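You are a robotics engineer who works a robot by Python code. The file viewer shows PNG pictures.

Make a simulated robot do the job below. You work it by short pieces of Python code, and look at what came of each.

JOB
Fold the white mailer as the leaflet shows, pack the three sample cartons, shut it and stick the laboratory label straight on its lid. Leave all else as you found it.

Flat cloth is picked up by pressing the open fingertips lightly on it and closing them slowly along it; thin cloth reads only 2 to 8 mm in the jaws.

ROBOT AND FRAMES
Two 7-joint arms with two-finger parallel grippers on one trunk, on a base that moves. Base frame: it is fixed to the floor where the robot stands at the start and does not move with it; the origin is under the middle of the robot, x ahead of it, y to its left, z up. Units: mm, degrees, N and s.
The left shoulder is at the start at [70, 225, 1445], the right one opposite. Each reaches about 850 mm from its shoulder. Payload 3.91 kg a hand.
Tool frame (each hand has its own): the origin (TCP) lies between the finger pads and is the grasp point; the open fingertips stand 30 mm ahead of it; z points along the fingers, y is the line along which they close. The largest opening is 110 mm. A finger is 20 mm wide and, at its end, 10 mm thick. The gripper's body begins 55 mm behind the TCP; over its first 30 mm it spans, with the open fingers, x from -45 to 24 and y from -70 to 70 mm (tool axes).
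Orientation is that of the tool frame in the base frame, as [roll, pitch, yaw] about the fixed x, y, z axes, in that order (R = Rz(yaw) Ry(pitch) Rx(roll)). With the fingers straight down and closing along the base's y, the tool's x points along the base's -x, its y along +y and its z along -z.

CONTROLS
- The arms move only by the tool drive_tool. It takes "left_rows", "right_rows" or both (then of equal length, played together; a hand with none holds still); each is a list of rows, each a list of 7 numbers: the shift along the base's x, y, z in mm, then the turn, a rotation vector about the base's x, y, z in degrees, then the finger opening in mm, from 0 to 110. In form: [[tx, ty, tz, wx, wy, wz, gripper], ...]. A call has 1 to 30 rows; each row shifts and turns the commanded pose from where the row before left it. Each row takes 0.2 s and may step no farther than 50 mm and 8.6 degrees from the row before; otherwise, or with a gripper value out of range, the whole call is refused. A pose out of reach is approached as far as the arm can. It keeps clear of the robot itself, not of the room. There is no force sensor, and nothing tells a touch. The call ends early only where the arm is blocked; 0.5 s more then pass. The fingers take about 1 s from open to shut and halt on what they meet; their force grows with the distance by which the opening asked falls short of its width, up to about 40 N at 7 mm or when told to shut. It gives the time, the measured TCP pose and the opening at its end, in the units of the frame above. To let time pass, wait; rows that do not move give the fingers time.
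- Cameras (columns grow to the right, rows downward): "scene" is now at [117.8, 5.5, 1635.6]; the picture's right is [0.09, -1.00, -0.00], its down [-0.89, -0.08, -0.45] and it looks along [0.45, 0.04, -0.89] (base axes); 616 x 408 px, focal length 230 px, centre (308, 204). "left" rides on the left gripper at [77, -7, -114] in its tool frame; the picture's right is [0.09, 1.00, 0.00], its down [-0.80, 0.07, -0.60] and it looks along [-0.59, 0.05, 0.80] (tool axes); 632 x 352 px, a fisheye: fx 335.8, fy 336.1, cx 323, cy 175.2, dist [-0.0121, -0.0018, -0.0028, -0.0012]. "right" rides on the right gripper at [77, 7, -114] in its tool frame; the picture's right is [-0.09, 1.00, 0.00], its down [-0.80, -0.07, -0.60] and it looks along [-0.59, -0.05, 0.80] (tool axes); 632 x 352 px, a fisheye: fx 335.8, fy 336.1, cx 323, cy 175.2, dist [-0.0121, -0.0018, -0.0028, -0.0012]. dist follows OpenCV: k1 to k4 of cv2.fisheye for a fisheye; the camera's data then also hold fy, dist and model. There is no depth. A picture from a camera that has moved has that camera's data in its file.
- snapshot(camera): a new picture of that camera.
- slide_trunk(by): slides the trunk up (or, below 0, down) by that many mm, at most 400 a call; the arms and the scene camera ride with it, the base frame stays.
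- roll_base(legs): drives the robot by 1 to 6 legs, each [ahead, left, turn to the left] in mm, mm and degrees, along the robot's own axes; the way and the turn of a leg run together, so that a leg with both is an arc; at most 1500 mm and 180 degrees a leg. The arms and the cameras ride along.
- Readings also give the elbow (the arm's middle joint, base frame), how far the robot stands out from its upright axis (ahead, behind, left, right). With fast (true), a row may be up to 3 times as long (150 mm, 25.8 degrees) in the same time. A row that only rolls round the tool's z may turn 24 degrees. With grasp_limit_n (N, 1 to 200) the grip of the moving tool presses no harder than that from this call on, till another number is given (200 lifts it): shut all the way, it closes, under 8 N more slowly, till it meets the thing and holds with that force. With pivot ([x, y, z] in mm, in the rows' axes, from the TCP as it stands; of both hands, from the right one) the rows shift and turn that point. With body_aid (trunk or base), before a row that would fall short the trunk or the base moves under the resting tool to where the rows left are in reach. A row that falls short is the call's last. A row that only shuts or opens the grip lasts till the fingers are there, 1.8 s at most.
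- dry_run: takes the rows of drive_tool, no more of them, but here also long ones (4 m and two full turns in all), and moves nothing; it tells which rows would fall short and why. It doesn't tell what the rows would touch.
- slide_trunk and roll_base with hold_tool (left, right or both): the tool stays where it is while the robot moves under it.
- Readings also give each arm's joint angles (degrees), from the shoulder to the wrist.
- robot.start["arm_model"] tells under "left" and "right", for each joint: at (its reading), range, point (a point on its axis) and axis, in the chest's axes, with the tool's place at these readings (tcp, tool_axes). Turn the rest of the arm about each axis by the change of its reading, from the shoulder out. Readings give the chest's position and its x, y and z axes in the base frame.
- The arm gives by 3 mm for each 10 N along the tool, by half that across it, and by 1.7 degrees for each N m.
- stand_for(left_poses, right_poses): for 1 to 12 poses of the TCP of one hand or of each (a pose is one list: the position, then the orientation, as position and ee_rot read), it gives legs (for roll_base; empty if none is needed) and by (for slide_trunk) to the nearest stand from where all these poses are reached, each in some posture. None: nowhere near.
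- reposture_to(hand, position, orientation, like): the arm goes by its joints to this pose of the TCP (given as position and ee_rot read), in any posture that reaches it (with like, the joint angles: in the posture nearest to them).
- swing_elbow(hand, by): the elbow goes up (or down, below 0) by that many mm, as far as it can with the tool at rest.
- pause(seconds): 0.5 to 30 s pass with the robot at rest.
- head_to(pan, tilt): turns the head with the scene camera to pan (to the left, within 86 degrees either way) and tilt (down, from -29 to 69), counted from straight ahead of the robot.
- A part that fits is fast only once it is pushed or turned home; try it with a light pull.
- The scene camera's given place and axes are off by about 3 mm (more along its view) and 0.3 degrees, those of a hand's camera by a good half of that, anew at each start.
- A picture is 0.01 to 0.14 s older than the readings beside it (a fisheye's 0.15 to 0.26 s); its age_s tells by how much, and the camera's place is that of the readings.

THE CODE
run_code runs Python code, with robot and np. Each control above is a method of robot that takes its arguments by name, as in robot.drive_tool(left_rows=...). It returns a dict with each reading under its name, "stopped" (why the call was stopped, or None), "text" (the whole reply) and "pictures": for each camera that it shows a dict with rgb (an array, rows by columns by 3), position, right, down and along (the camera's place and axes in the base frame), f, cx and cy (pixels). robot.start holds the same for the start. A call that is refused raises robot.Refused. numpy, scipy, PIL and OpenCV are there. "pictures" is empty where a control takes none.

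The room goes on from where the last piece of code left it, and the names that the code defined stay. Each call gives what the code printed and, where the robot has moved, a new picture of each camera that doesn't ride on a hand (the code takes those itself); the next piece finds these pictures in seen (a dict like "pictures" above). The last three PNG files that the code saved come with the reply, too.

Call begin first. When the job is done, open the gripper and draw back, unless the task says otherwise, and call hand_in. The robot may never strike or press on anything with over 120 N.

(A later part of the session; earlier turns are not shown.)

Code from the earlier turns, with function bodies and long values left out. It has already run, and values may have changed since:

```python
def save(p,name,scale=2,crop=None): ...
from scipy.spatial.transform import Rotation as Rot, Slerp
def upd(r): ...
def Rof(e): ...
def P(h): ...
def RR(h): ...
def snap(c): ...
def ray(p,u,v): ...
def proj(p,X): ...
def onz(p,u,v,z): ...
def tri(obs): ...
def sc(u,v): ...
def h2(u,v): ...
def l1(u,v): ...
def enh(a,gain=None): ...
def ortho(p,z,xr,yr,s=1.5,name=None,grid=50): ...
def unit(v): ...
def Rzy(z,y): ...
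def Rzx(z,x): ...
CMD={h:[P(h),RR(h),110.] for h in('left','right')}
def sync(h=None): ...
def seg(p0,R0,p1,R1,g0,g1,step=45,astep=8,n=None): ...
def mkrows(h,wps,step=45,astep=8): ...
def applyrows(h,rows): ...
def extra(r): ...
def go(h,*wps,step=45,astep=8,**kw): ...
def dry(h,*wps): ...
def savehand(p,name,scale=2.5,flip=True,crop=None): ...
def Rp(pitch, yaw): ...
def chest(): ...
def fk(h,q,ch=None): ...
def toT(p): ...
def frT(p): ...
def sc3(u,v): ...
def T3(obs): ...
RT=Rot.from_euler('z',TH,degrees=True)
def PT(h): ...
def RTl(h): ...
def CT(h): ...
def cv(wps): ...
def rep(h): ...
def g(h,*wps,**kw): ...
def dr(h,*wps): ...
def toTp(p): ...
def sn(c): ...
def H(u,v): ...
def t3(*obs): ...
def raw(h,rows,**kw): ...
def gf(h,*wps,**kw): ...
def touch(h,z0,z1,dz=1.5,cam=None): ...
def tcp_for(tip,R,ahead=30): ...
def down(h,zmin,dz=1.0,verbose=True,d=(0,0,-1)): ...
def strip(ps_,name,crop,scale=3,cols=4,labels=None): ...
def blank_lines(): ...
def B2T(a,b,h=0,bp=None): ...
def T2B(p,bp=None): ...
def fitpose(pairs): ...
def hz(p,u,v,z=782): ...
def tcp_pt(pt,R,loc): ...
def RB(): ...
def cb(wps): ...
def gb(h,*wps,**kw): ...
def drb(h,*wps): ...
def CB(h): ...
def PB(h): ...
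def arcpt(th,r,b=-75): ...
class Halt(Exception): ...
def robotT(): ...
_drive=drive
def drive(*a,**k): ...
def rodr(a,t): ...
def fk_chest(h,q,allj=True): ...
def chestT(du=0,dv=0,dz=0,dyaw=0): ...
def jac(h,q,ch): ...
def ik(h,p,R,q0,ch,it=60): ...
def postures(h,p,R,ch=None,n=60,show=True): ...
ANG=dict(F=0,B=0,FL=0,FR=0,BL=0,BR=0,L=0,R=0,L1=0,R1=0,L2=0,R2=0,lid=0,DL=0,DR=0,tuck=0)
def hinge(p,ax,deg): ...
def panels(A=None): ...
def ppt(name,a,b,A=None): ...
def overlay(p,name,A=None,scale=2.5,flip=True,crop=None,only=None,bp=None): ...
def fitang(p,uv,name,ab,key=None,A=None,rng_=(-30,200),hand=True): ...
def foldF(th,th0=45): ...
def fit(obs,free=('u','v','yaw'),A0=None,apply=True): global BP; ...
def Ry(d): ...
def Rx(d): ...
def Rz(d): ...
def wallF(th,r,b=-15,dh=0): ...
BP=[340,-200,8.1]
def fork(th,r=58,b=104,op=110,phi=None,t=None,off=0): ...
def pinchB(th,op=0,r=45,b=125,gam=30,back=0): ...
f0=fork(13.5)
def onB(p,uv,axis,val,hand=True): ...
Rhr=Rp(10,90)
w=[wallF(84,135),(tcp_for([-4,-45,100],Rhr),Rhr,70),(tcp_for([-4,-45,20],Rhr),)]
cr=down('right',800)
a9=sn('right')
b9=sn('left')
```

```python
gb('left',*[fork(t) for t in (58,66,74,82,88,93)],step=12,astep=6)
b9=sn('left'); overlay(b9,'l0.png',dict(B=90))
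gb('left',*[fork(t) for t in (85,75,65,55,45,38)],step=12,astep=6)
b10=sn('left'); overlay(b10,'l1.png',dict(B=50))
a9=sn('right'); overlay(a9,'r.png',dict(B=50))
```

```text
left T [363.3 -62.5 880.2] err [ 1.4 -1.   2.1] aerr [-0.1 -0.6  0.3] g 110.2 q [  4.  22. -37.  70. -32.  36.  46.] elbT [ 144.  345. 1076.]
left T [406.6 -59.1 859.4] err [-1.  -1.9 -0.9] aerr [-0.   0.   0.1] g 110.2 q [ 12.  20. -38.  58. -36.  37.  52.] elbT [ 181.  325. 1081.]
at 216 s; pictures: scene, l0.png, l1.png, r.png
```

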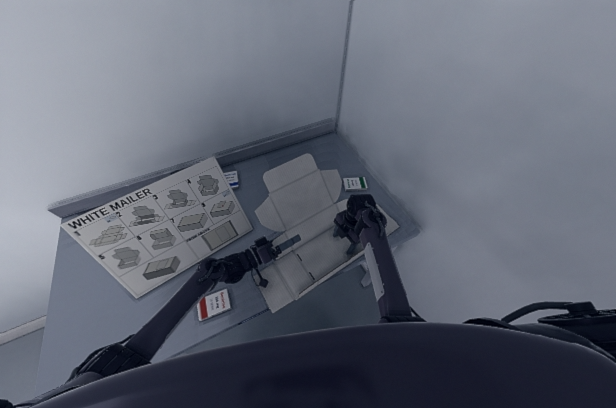

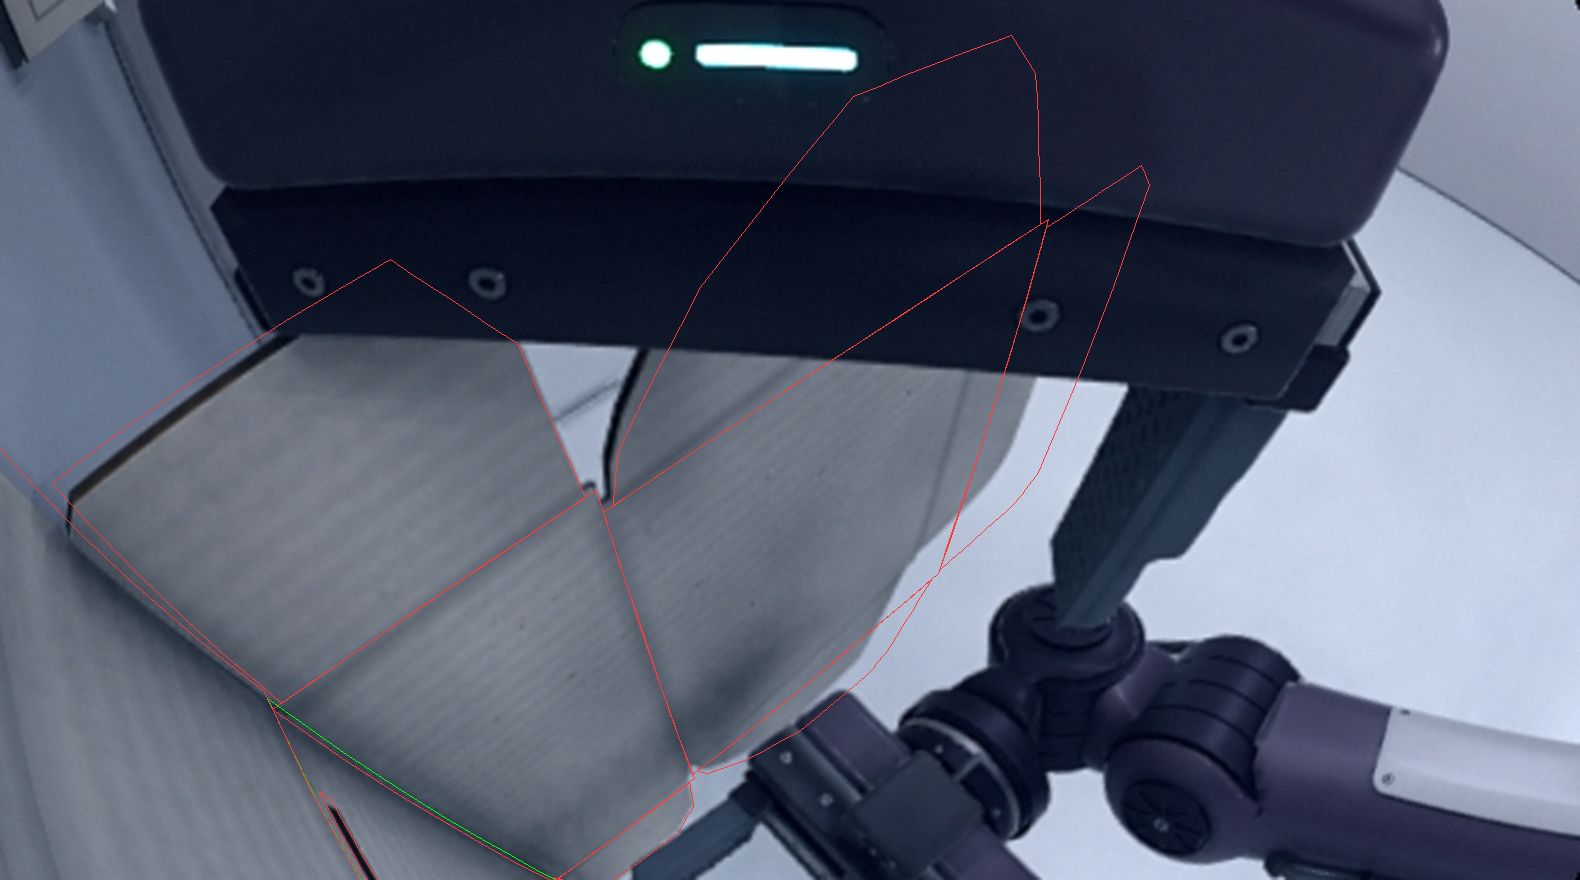

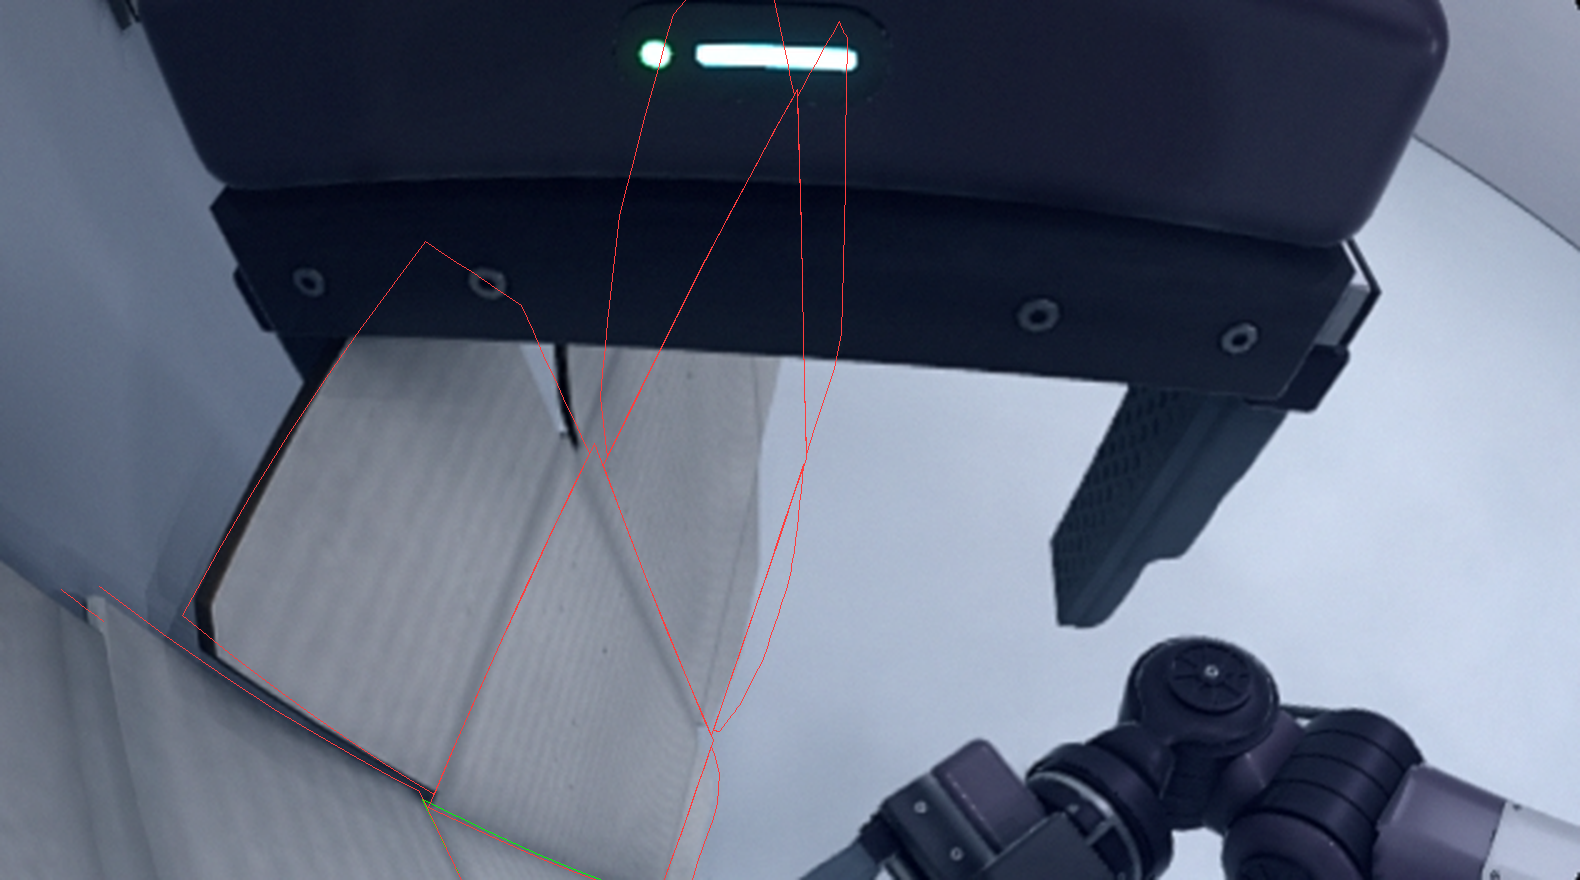

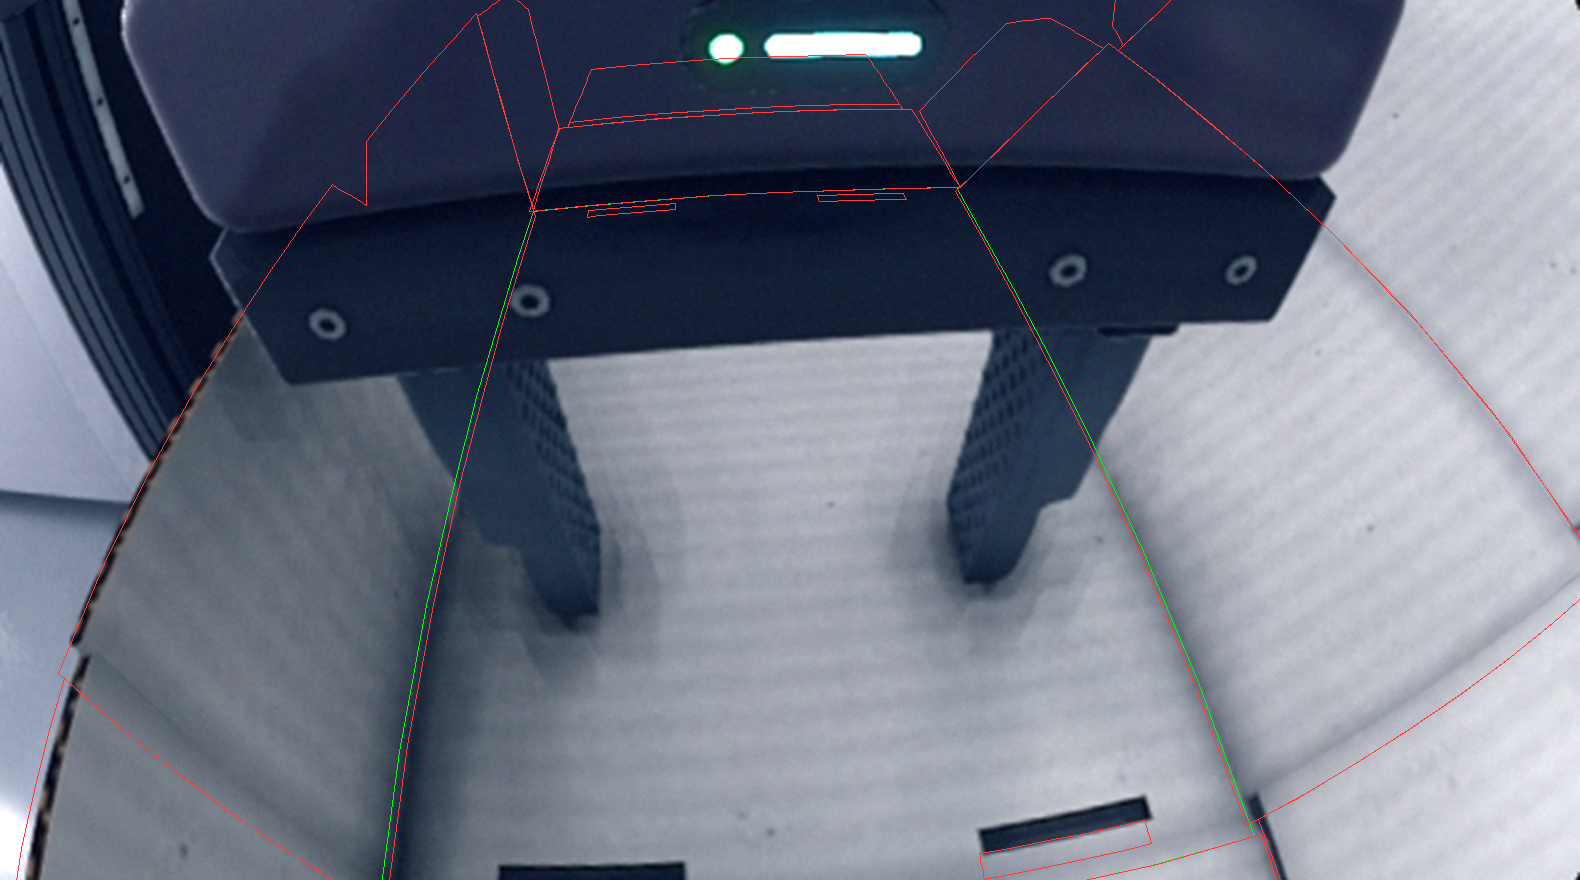

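```python
ANG.update(B=46,lid=-4)
w=[(CB('left')+[0,90,8],),pinchB(70,90,back=75),pinchB(70,90)]
drb('left',*w,pinchB(100),pinchB(131))
gb('left',*w[:2],step=25)
b10=sn('left'); overlay(b10,'l0.png')
gb('left',w[2],step=15)
b10=sn('left'); overlay(b10,'l1.png')
```

```text
every row is in reach
left T [417.3  26.4 872.7] err [ 1.  -2.6  0.3] aerr [-0.2  0.2  0.4] g 90.1 q [ 19.  41. -48.  78. -42.  19.  39.] elbT [ 221.  408. 1139.]
left T [412.7 -39.2 838.8] err [-0.1 -2.1  1.6] aerr [-0.2  0.2  0.4] g 90.1 q [ 23.  29. -52.  67. -39.  17.  35.] elbT [ 232.  352. 1116.]
at 221 s; pictures: scene, l0.png, l1.png
```

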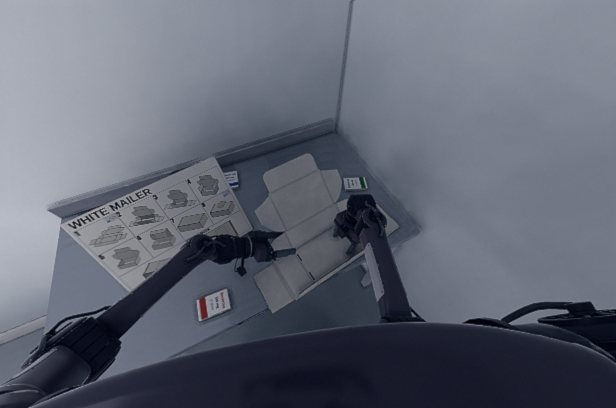

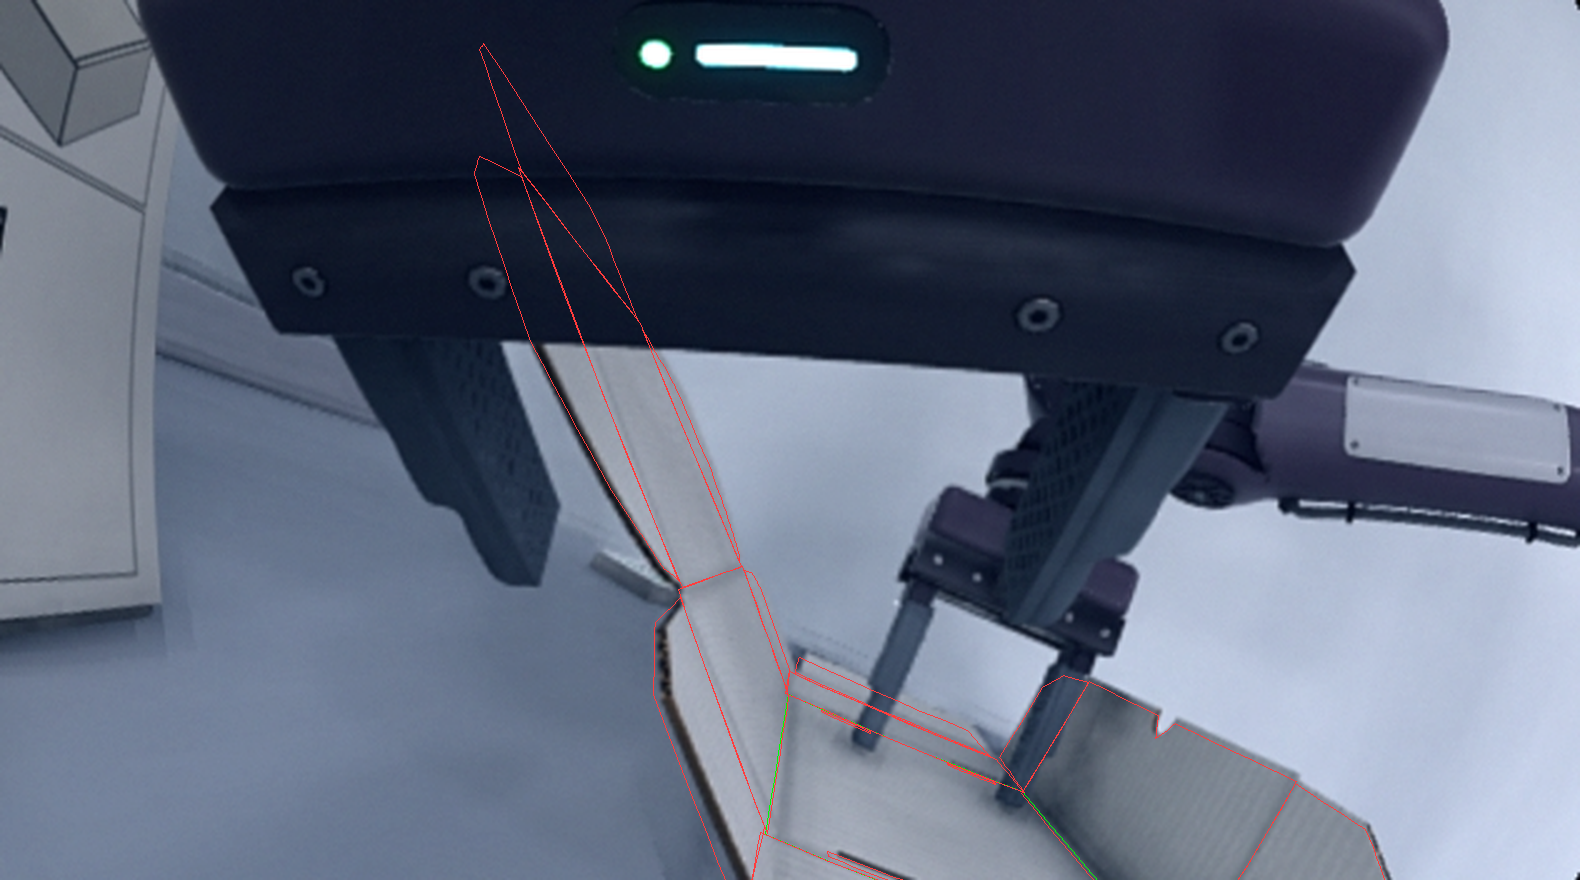

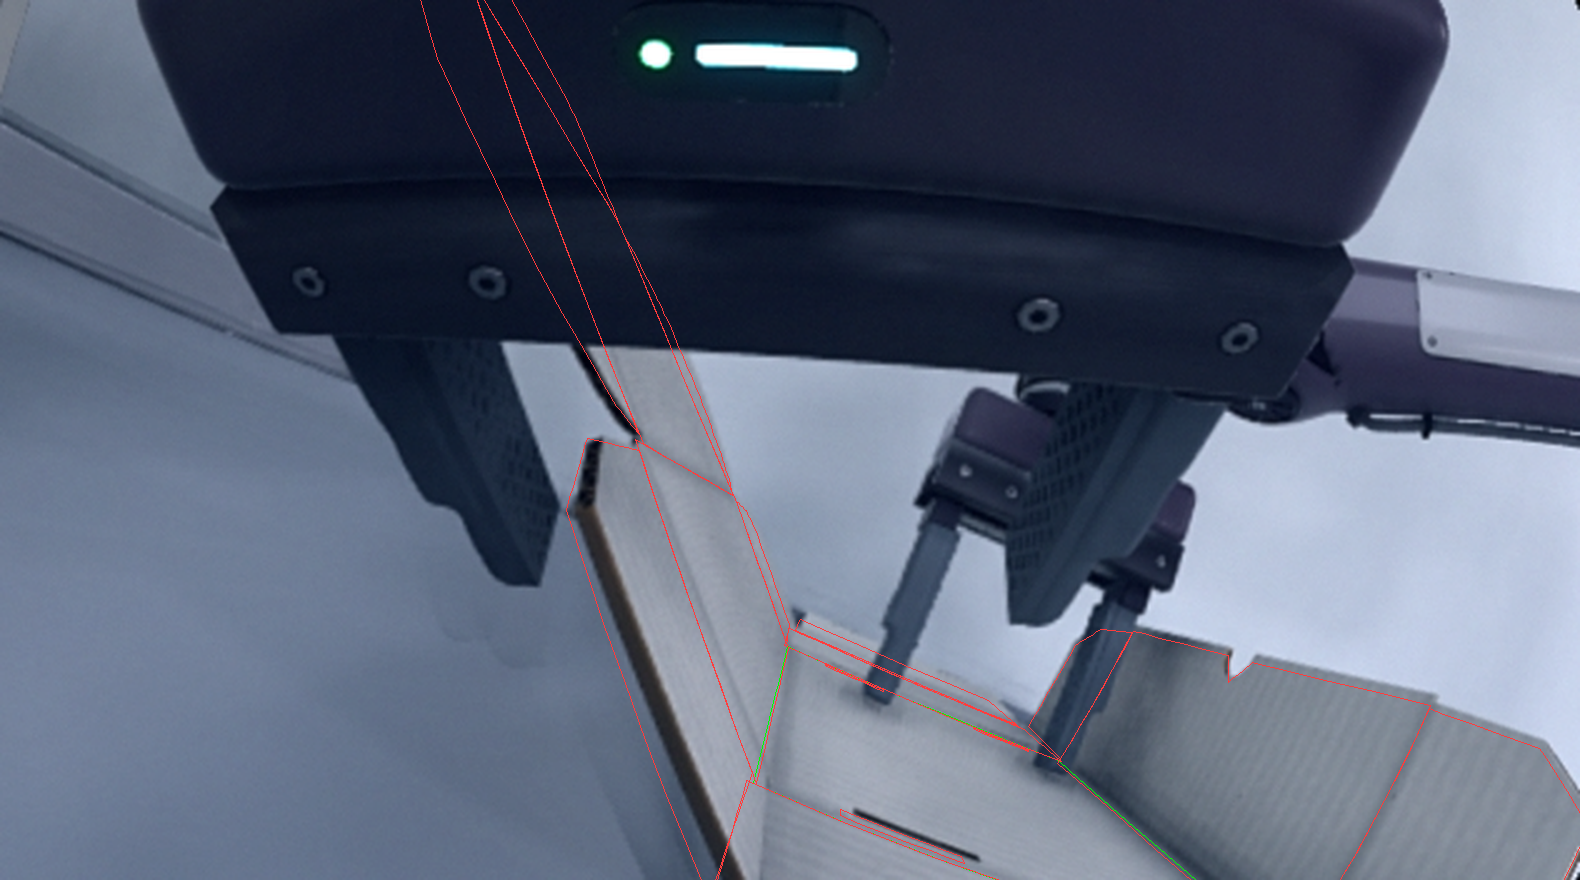

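```python
BP[0]-=2
gb('left',pinchB(70,65),pinchB(70,65),pinchB(70,45),pinchB(70,45),pinchB(70,25),pinchB(70,25),pinchB(70,10),pinchB(70,0))
b10=sn('left'); overlay(b10,'l0.png',dict(B=70))
gb('right',(tcp_for([-4,-45,100],Rhr),),([-20,-190,160],Rp(15,90),110),([-20,-260,130],Rp(35,90)),step=30)
a10=sn('right'); overlay(a10,'r.png',dict(B=70))
```

```text
left T [410.  -39.1 838.7] err [-0.8 -2.   1.5] aerr [-0.2  0.2  0.2] g 2.2 q [ 23.  29. -52.  67. -39.  17.  35.] elbT [ 230.  352. 1112.]
!! ['stopped in row 12 (right hand): the arm was blocked; the commanded pose is now the measured one']
right cmd [ 354.8 -460.2  912. ] meas [ 351.7 -426.   928.3]
right T [ 351.7 -426.   928.3] err [0. 0. 0.] aerr [0. 0. 0.] g 109.4 q [  33.    2.   37.   62.  -10. -112. -134.] elbT [ 115. -242. 1112.]
Traceback (most recent call last):
  File "code16", line 14, in g
    def g(h,*wps,**kw): return go(h,*cv(wps),**kw)
                               ~~^^^^^^^^^^^^^^^^^
  File "code7", line 58, in go
    return drive(L=rows,**kw) if h=='left' else drive(Rr=rows,**kw)
                                                ~~~~~^^^^^^^^^^^^^^
  File "code41", line 4, in drive
    try: return _drive(*a,**k)
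                ~~~~~~^^^^^^^^
  File "code39", line 33, in drive
    raise Halt('stopped')
Halt: stopped
at 227 s; pictures: scene, l0.png
```

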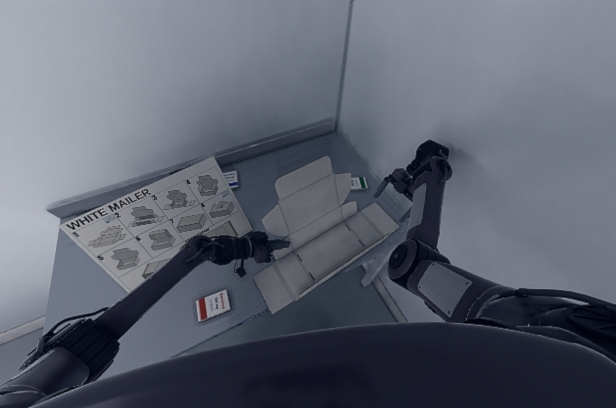

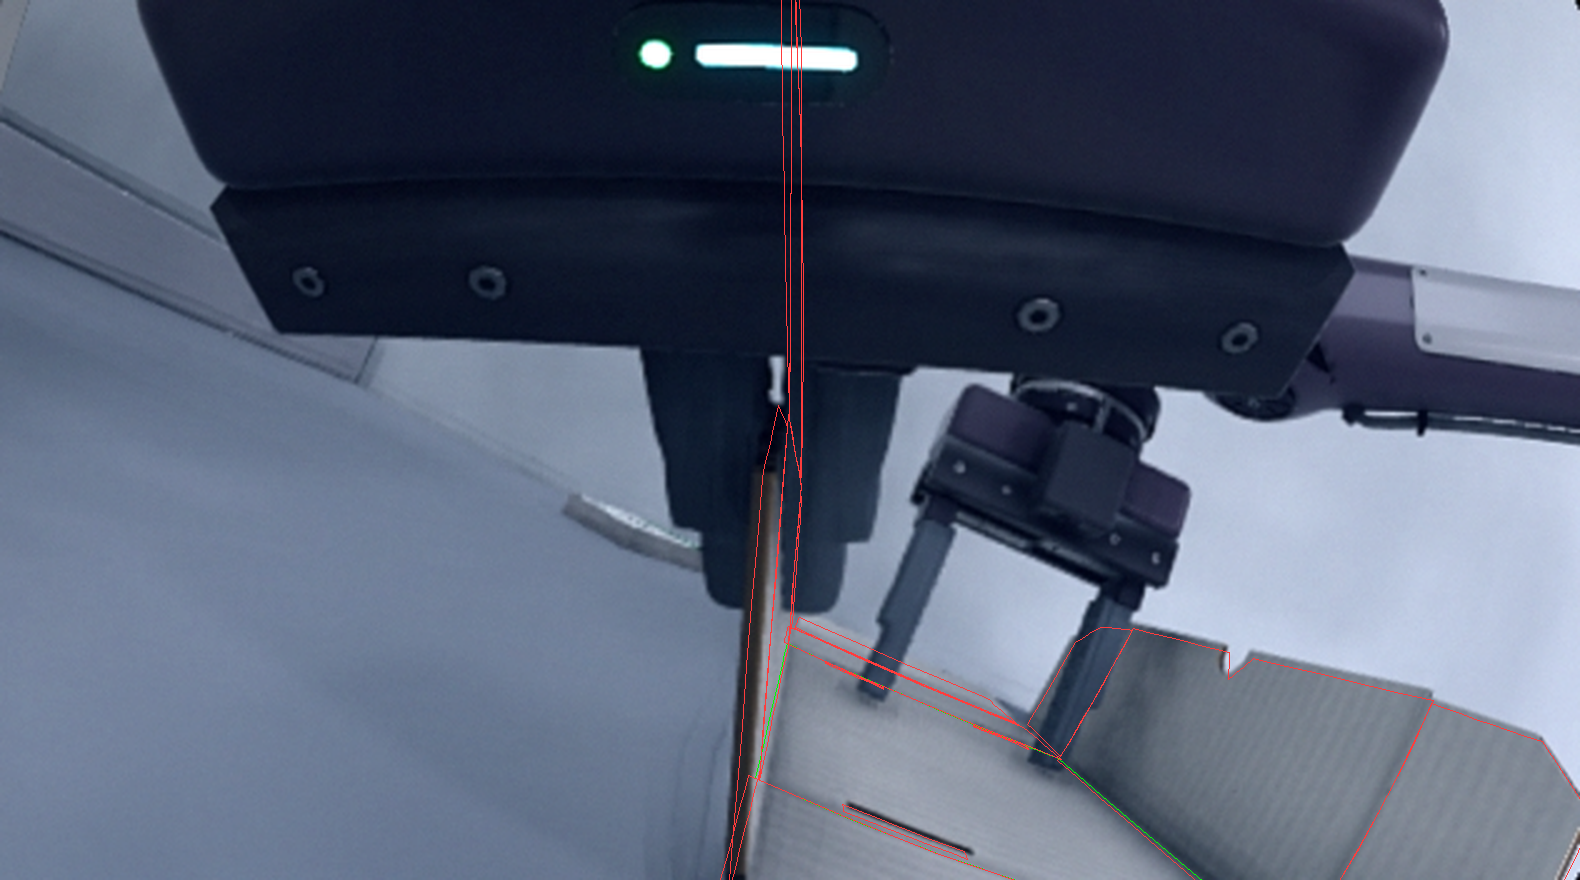

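```python
def hand_pts(op=110):
    Q=[]
    for x in(-10,10):
        for s in(-1,1):
            Q+=[(x,s*op/2,30),(x,s*(op/2+9),30),(x,s*(op/2+15),5),(x,s*(op/2+15),-50)]
    nf=len(Q)
    for x in(-45,-10,24):
        for y in(-70,-35,0,35,70): Q+=[(x,y,-55),(x,y,-85),(x,y,-115)]
    for x in(60,100):
        for y in(-25,25): Q+=[(x,y,-98),(x,y,-140)]
    Q+=[(105,0,-170),(70,0,-190),(-62,0,-75),(-62,0,-120)]
    for d in([1,0,0],[-1,0,0],[0,1,0],[0,-1,0],[.7,.7,0],[-.7,.7,0],[.7,-.7,0],[-.7,-.7,0],[0,0,-1],[.7,0,-.7],[-.7,0,-.7],[0,.7,-.7],[0,-.7,-.7]):
        Q.append(tuple(np.array(d)*55+[0,0,-190]))
    return np.array(Q,float),nf
LF0=np.array([538,30,780.]); LFe=unit(np.array([454,440,780.])-[540,34,780]); LFu=np.array([689,63,1039.])-LF0; LFu=LFu-LFe*(LFu@LFe); LFh=np.linalg.norm(LFu); LFu/=LFh; LFn=np.cross(LFe,LFu)
def leaf_dist(X):
    d=X-LF0; s=d@LFe; t=d@LFu; n=d@LFn
    return np.sqrt(np.maximum(0,np.maximum(-s,s-425))**2+np.maximum(0,np.maximum(-t,t-LFh))**2+np.maximum(0,np.abs(n)-4)**2)
def clear(p,R,op):
    Q,nf=hand_pts(op); X=p+R.apply(Q)
    ontab=(X[:,0]>250)&(X[:,1]>-540)
    tb=np.where(ontab,X[:,2]-779.5,999)
    return dict(wall=X[:,1].min()+591,back=np.where(X[:,2]<860,912-X[:,0],935-X[:,0]).min(),leaf=leaf_dist(X).min(),table=tb[nf:].min(),tips=tb[:nf].min())
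NEED=dict(wall=15,back=12,leaf=12,table=3,tips=-16)
def check(h,rows,need=None,show=False):
    need={**NEED,**(need or {})}; p,R,op=CMD[h]; c0=clear(toT(p),RT.inv()*R,op); worst={k:1e9 for k in c0}
    for r in rows:
        p=p+np.array(r[:3]); R=Rot.from_rotvec(r[3:6],degrees=True)*R; op=r[6]
        c=clear(toT(p),RT.inv()*R,op)
        for k in c:
            worst[k]=min(worst[k],c[k])
            if c[k]<need[k] and c[k]<c0[k]-0.5 and not show: raise Halt('clearance %s %s %.0f at %s'%(h,k,c[k],toT(p)))
    if show: print(h,{k:round(float(v)) for k,v in worst.items()})
def drive(L=None,Rr=None,need=None,**k):
    if L: check('left',L,need)
    if Rr: check('right',Rr,need)
    try: return _drive(L=L,Rr=Rr,**k)
    except Halt as e:
        if 'stopped' in str(e): sync()
        raise
def dry(h,*wps):
    check(h,mkrows(h,wps),show=True)
    rows=[[float(x) for x in r] for r in mkrows(h,wps,100,20)]
    r=robot.dry_run(**{h+'_rows':rows[:30]}); print(r['text'],'(cut)' if len(rows)>30 else '')
print(clear(PT('right'),RTl('right'),110))
g('right',(CT('right')+[0,40,0],))
a10=sn('right'); overlay(a10,'r.png',dict(B=70))
drb('left',*[pinchB(t) for t in (80,90,100,110,120,131)])
```

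```text
{'wall': np.float64(-1.5193015624022337), 'back': np.float64(503.5249325656737), 'leaf': np.float64(459.10639961945316), 'table': np.float64(187.36694565151765), 'tips': np.float64(116.82124724768198)}
right T [ 350.6 -386.2  929.1] err [-1.2 -0.2  0.8] aerr [0.3 0.2 0.2] g 109.4 q [  29.   -4.   36.   70.  -10. -114. -132.] elbT [ 106. -210. 1101.]
left {'wall': 514, 'back': 436, 'leaf': 80, 'table': 2, 'tips': 23}
every row is in reach
at 228 s; pictures: scene, r.png
```

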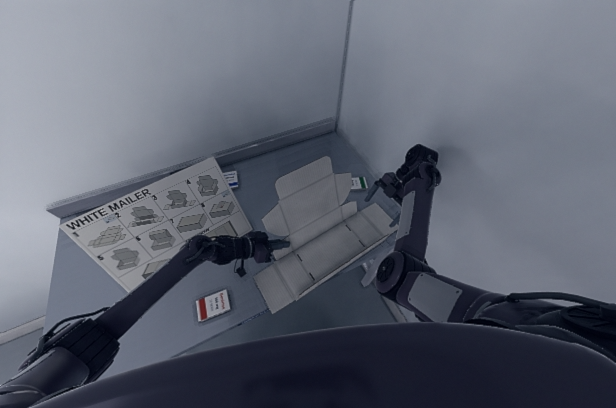

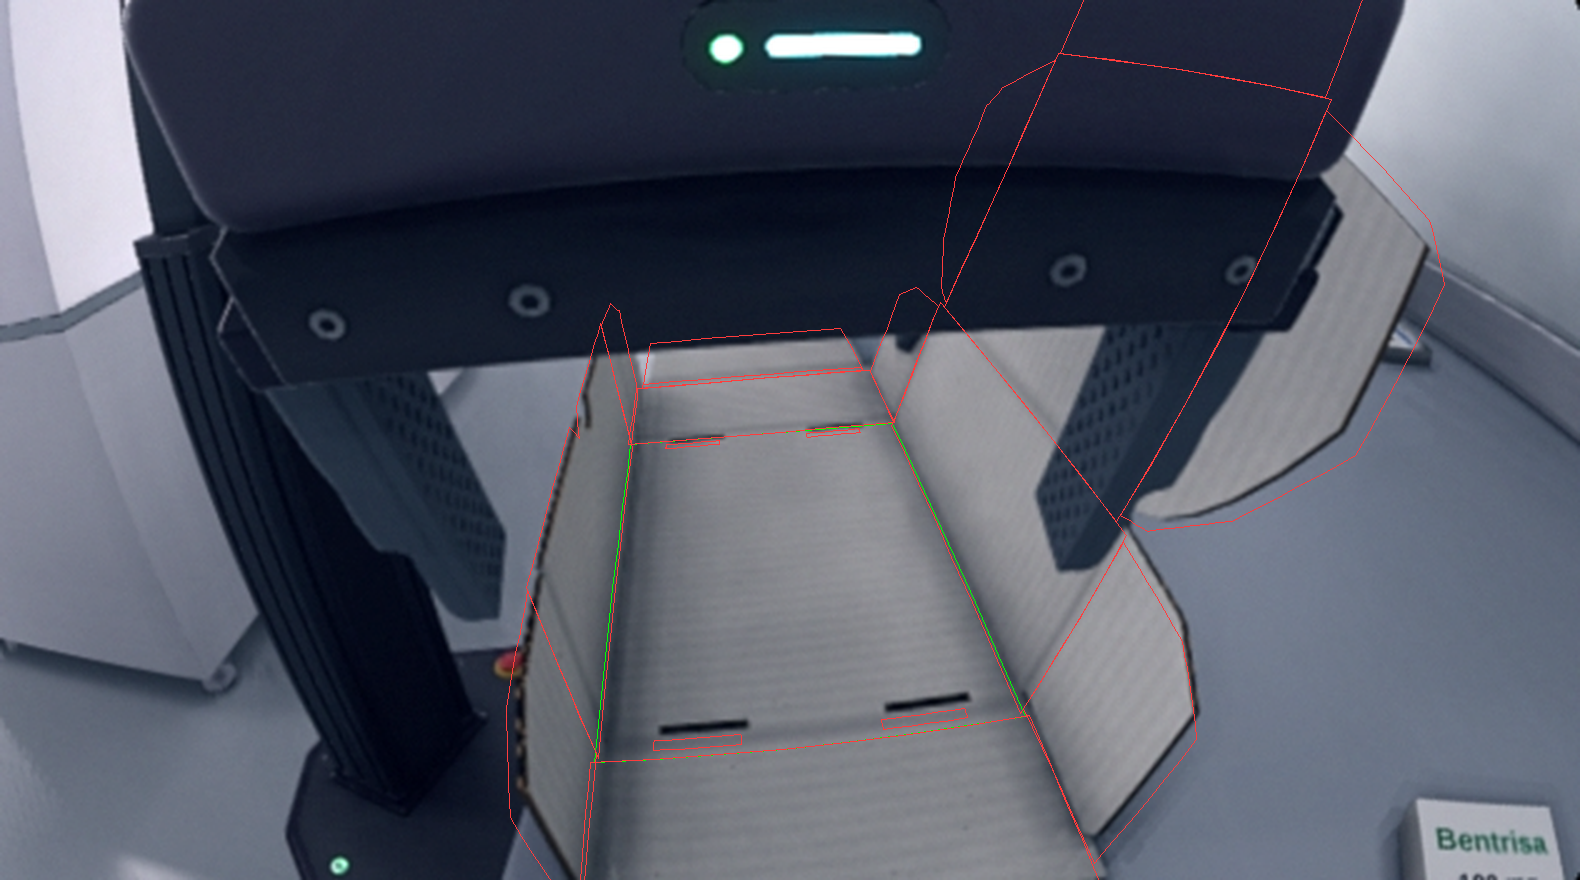

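```python
drb('right',([-20,-225,170],Rp(8,90)))
gb('right',([-20,-225,170],Rp(8,90)))
gb('left',*[pinchB(t) for t in (80,90,100,110,118)],astep=5,need=dict(table=1))
a10=sn('right'); overlay(a10,'r0.png',dict(B=118,lid=0))
gb('left',*[pinchB(t) for t in (123,128)],astep=3,need=dict(table=1))
a11=sn('right'); overlay(a11,'r1.png',dict(B=128,lid=3))
b11=sn('left'); overlay(b11,'l1.png',dict(B=128,lid=3))
```

```text
right {'wall': 37, 'back': 506, 'leaf': 438, 'table': 200, 'tips': 125}
every row is in reach 
right T [ 350.9 -426.   953.3] err [ 1.  -0.5  1.3] aerr [0.4 0.3 0. ] g 109.4 q [  24.    1.   26.   80.  -12. -108. -127.] elbT [  75. -223. 1089.]
left T [363.  -44.2 835.4] err [ 0.4 -0.2  1.6] aerr [-0.1 -0.3  0.2] g 2.2 q [  6.  34. -59.  87.   2.   1.  -6.] elbT [ 161.  397. 1099.]
left T [353.3 -45.6 828.6] err [-0.6 -0.4  0.5] aerr [-0.1 -0.1 -0. ] g 2.2 q [  4.  33. -62.  86.  10.   3. -17.] elbT [ 149.  391. 1095.]
at 233 s; pictures: scene, r0.png, r1.png, l1.png
```

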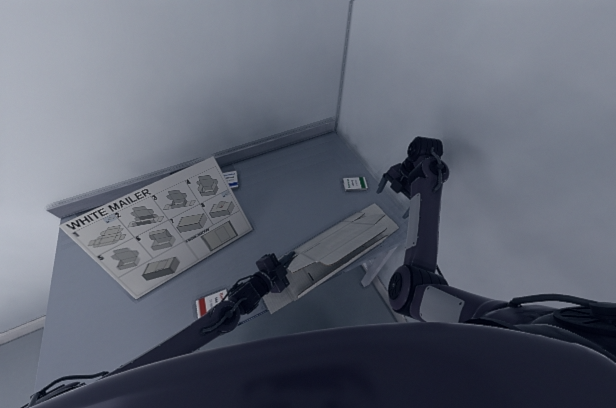

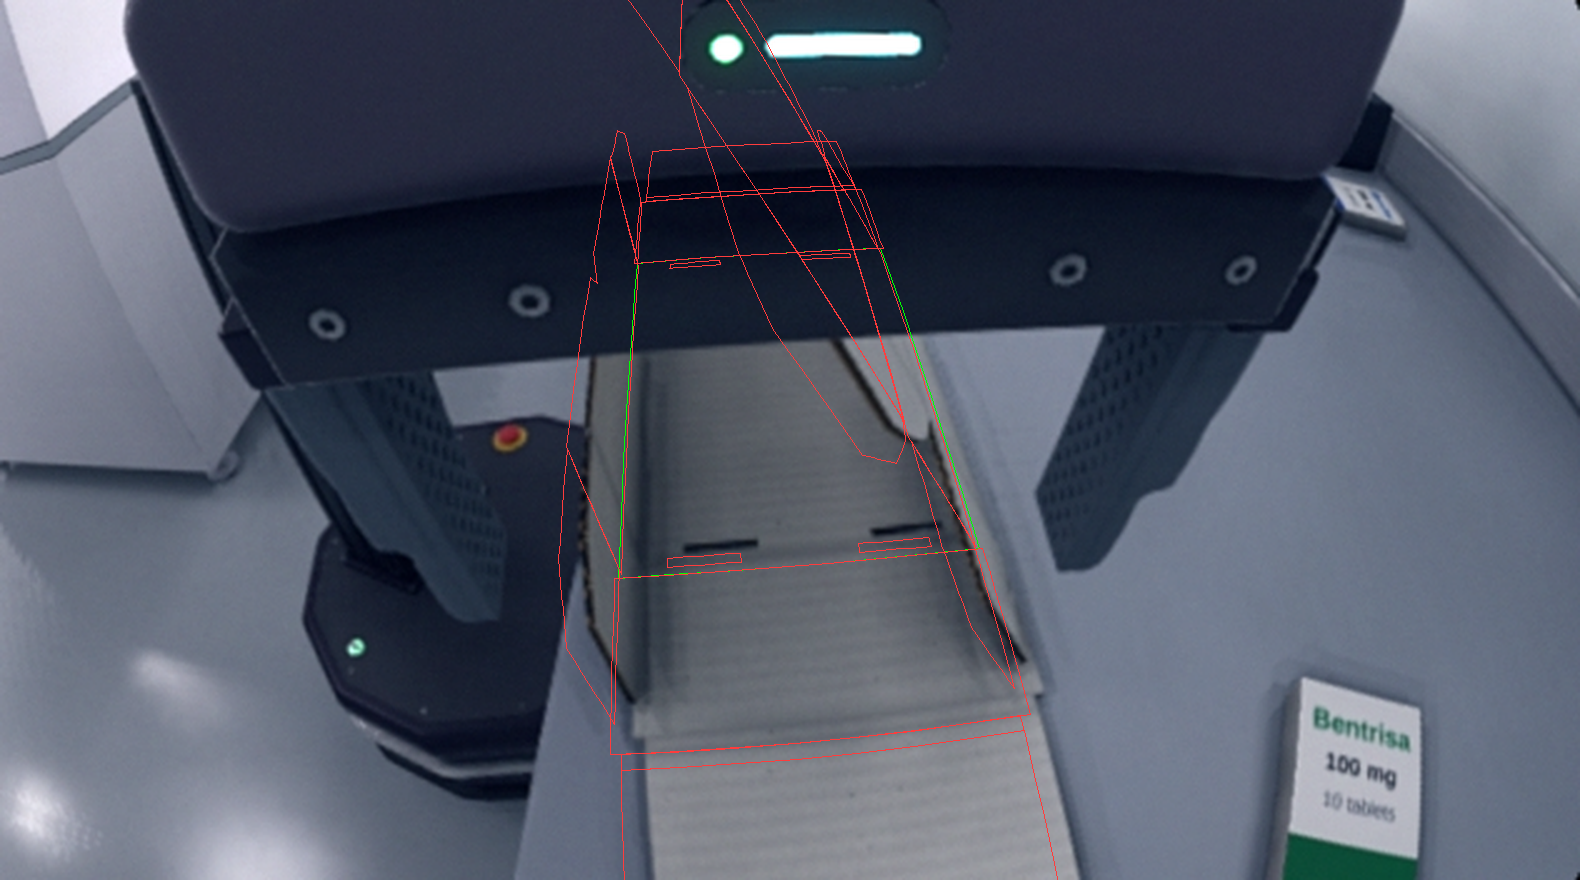

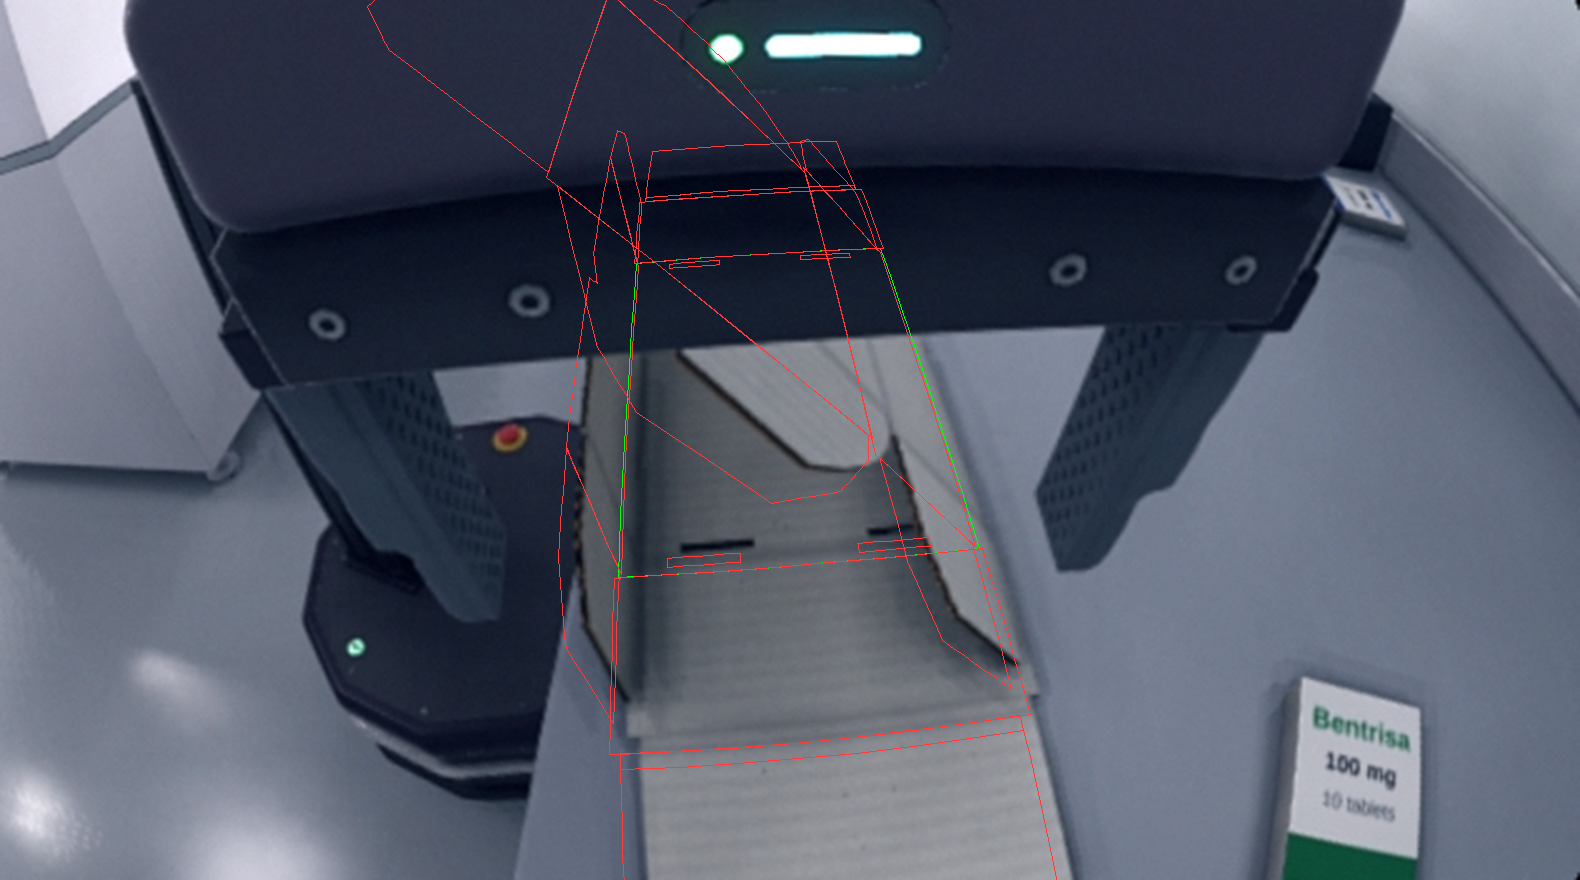

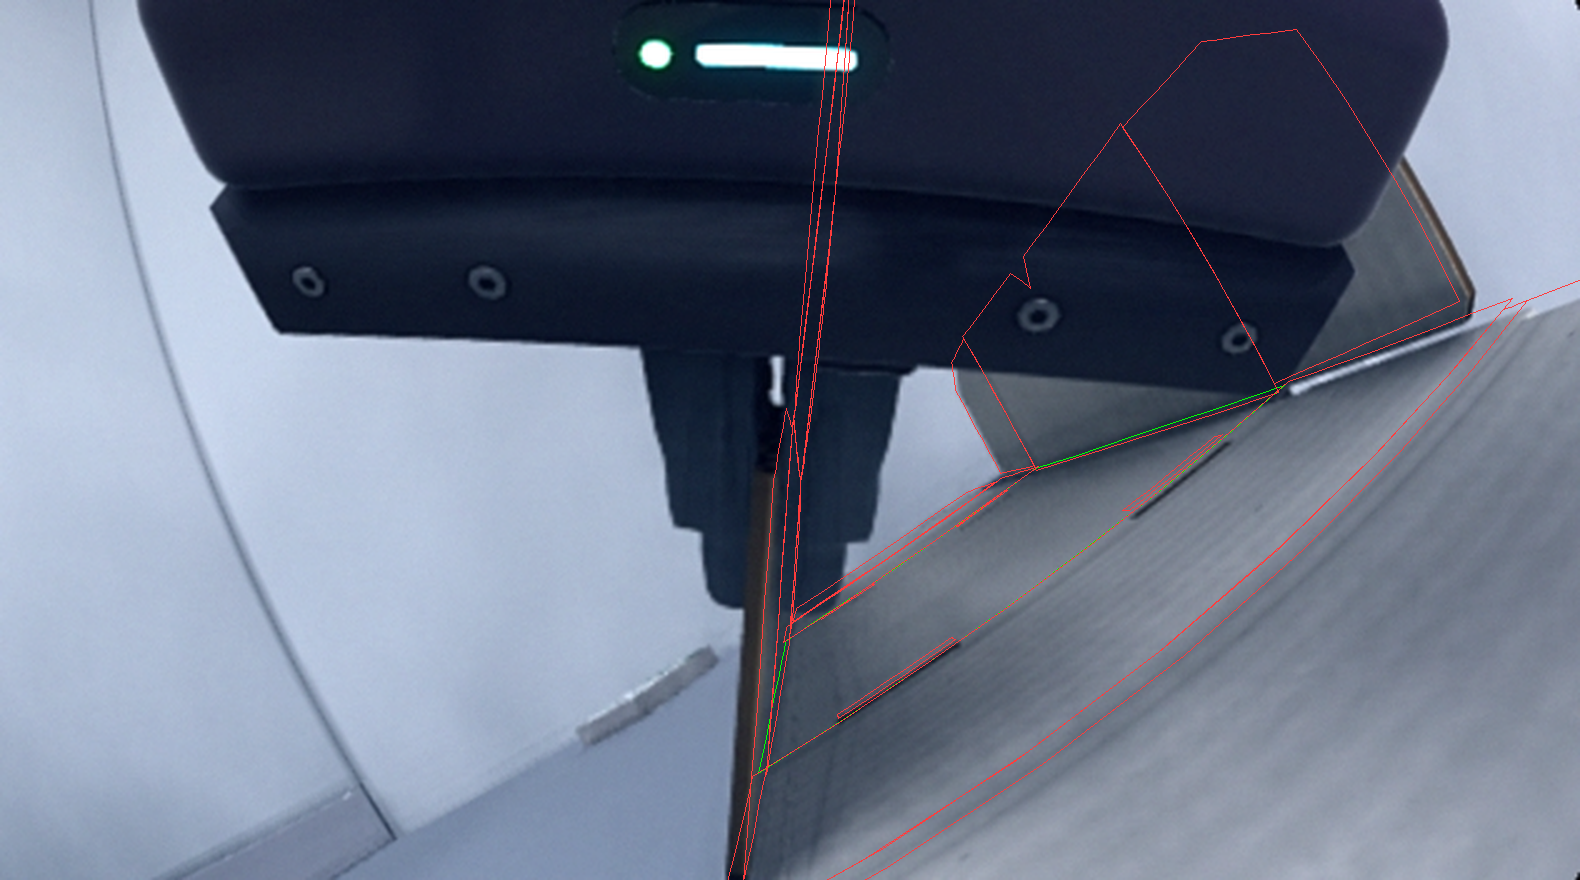

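```python
gb('left',*[pinchB(t) for t in (120,110,100,93,88)],astep=5,need=dict(table=1))
gb('left',(None,None,50),quiet=True)
gb('left',pinchB(88,50,back=75),step=20)
a11=sn('right'); overlay(a11,'r1.png',dict(B=88,lid=0))
b11=sn('left'); overlay(b11,'l1.png',dict(B=88,lid=0))
```

```text
left T [392.4 -39.1 841.7] err [-0.2  0.6  0.9] aerr [ 0.  -0.5  0.3] g 2.2 q [ 14.  34. -52.  81. -26.   6.  22.] elbT [ 201.  387. 1110.]
left T [382.1  27.9 878.1] err [-2.6  3.2 -0.1] aerr [ 0.2 -0.2  0.3] g 49.3 q [  9.  47. -48.  94. -25.   9.  27.] elbT [ 184.  446. 1149.]
at 239 s; pictures: scene, r1.png, l1.png
```

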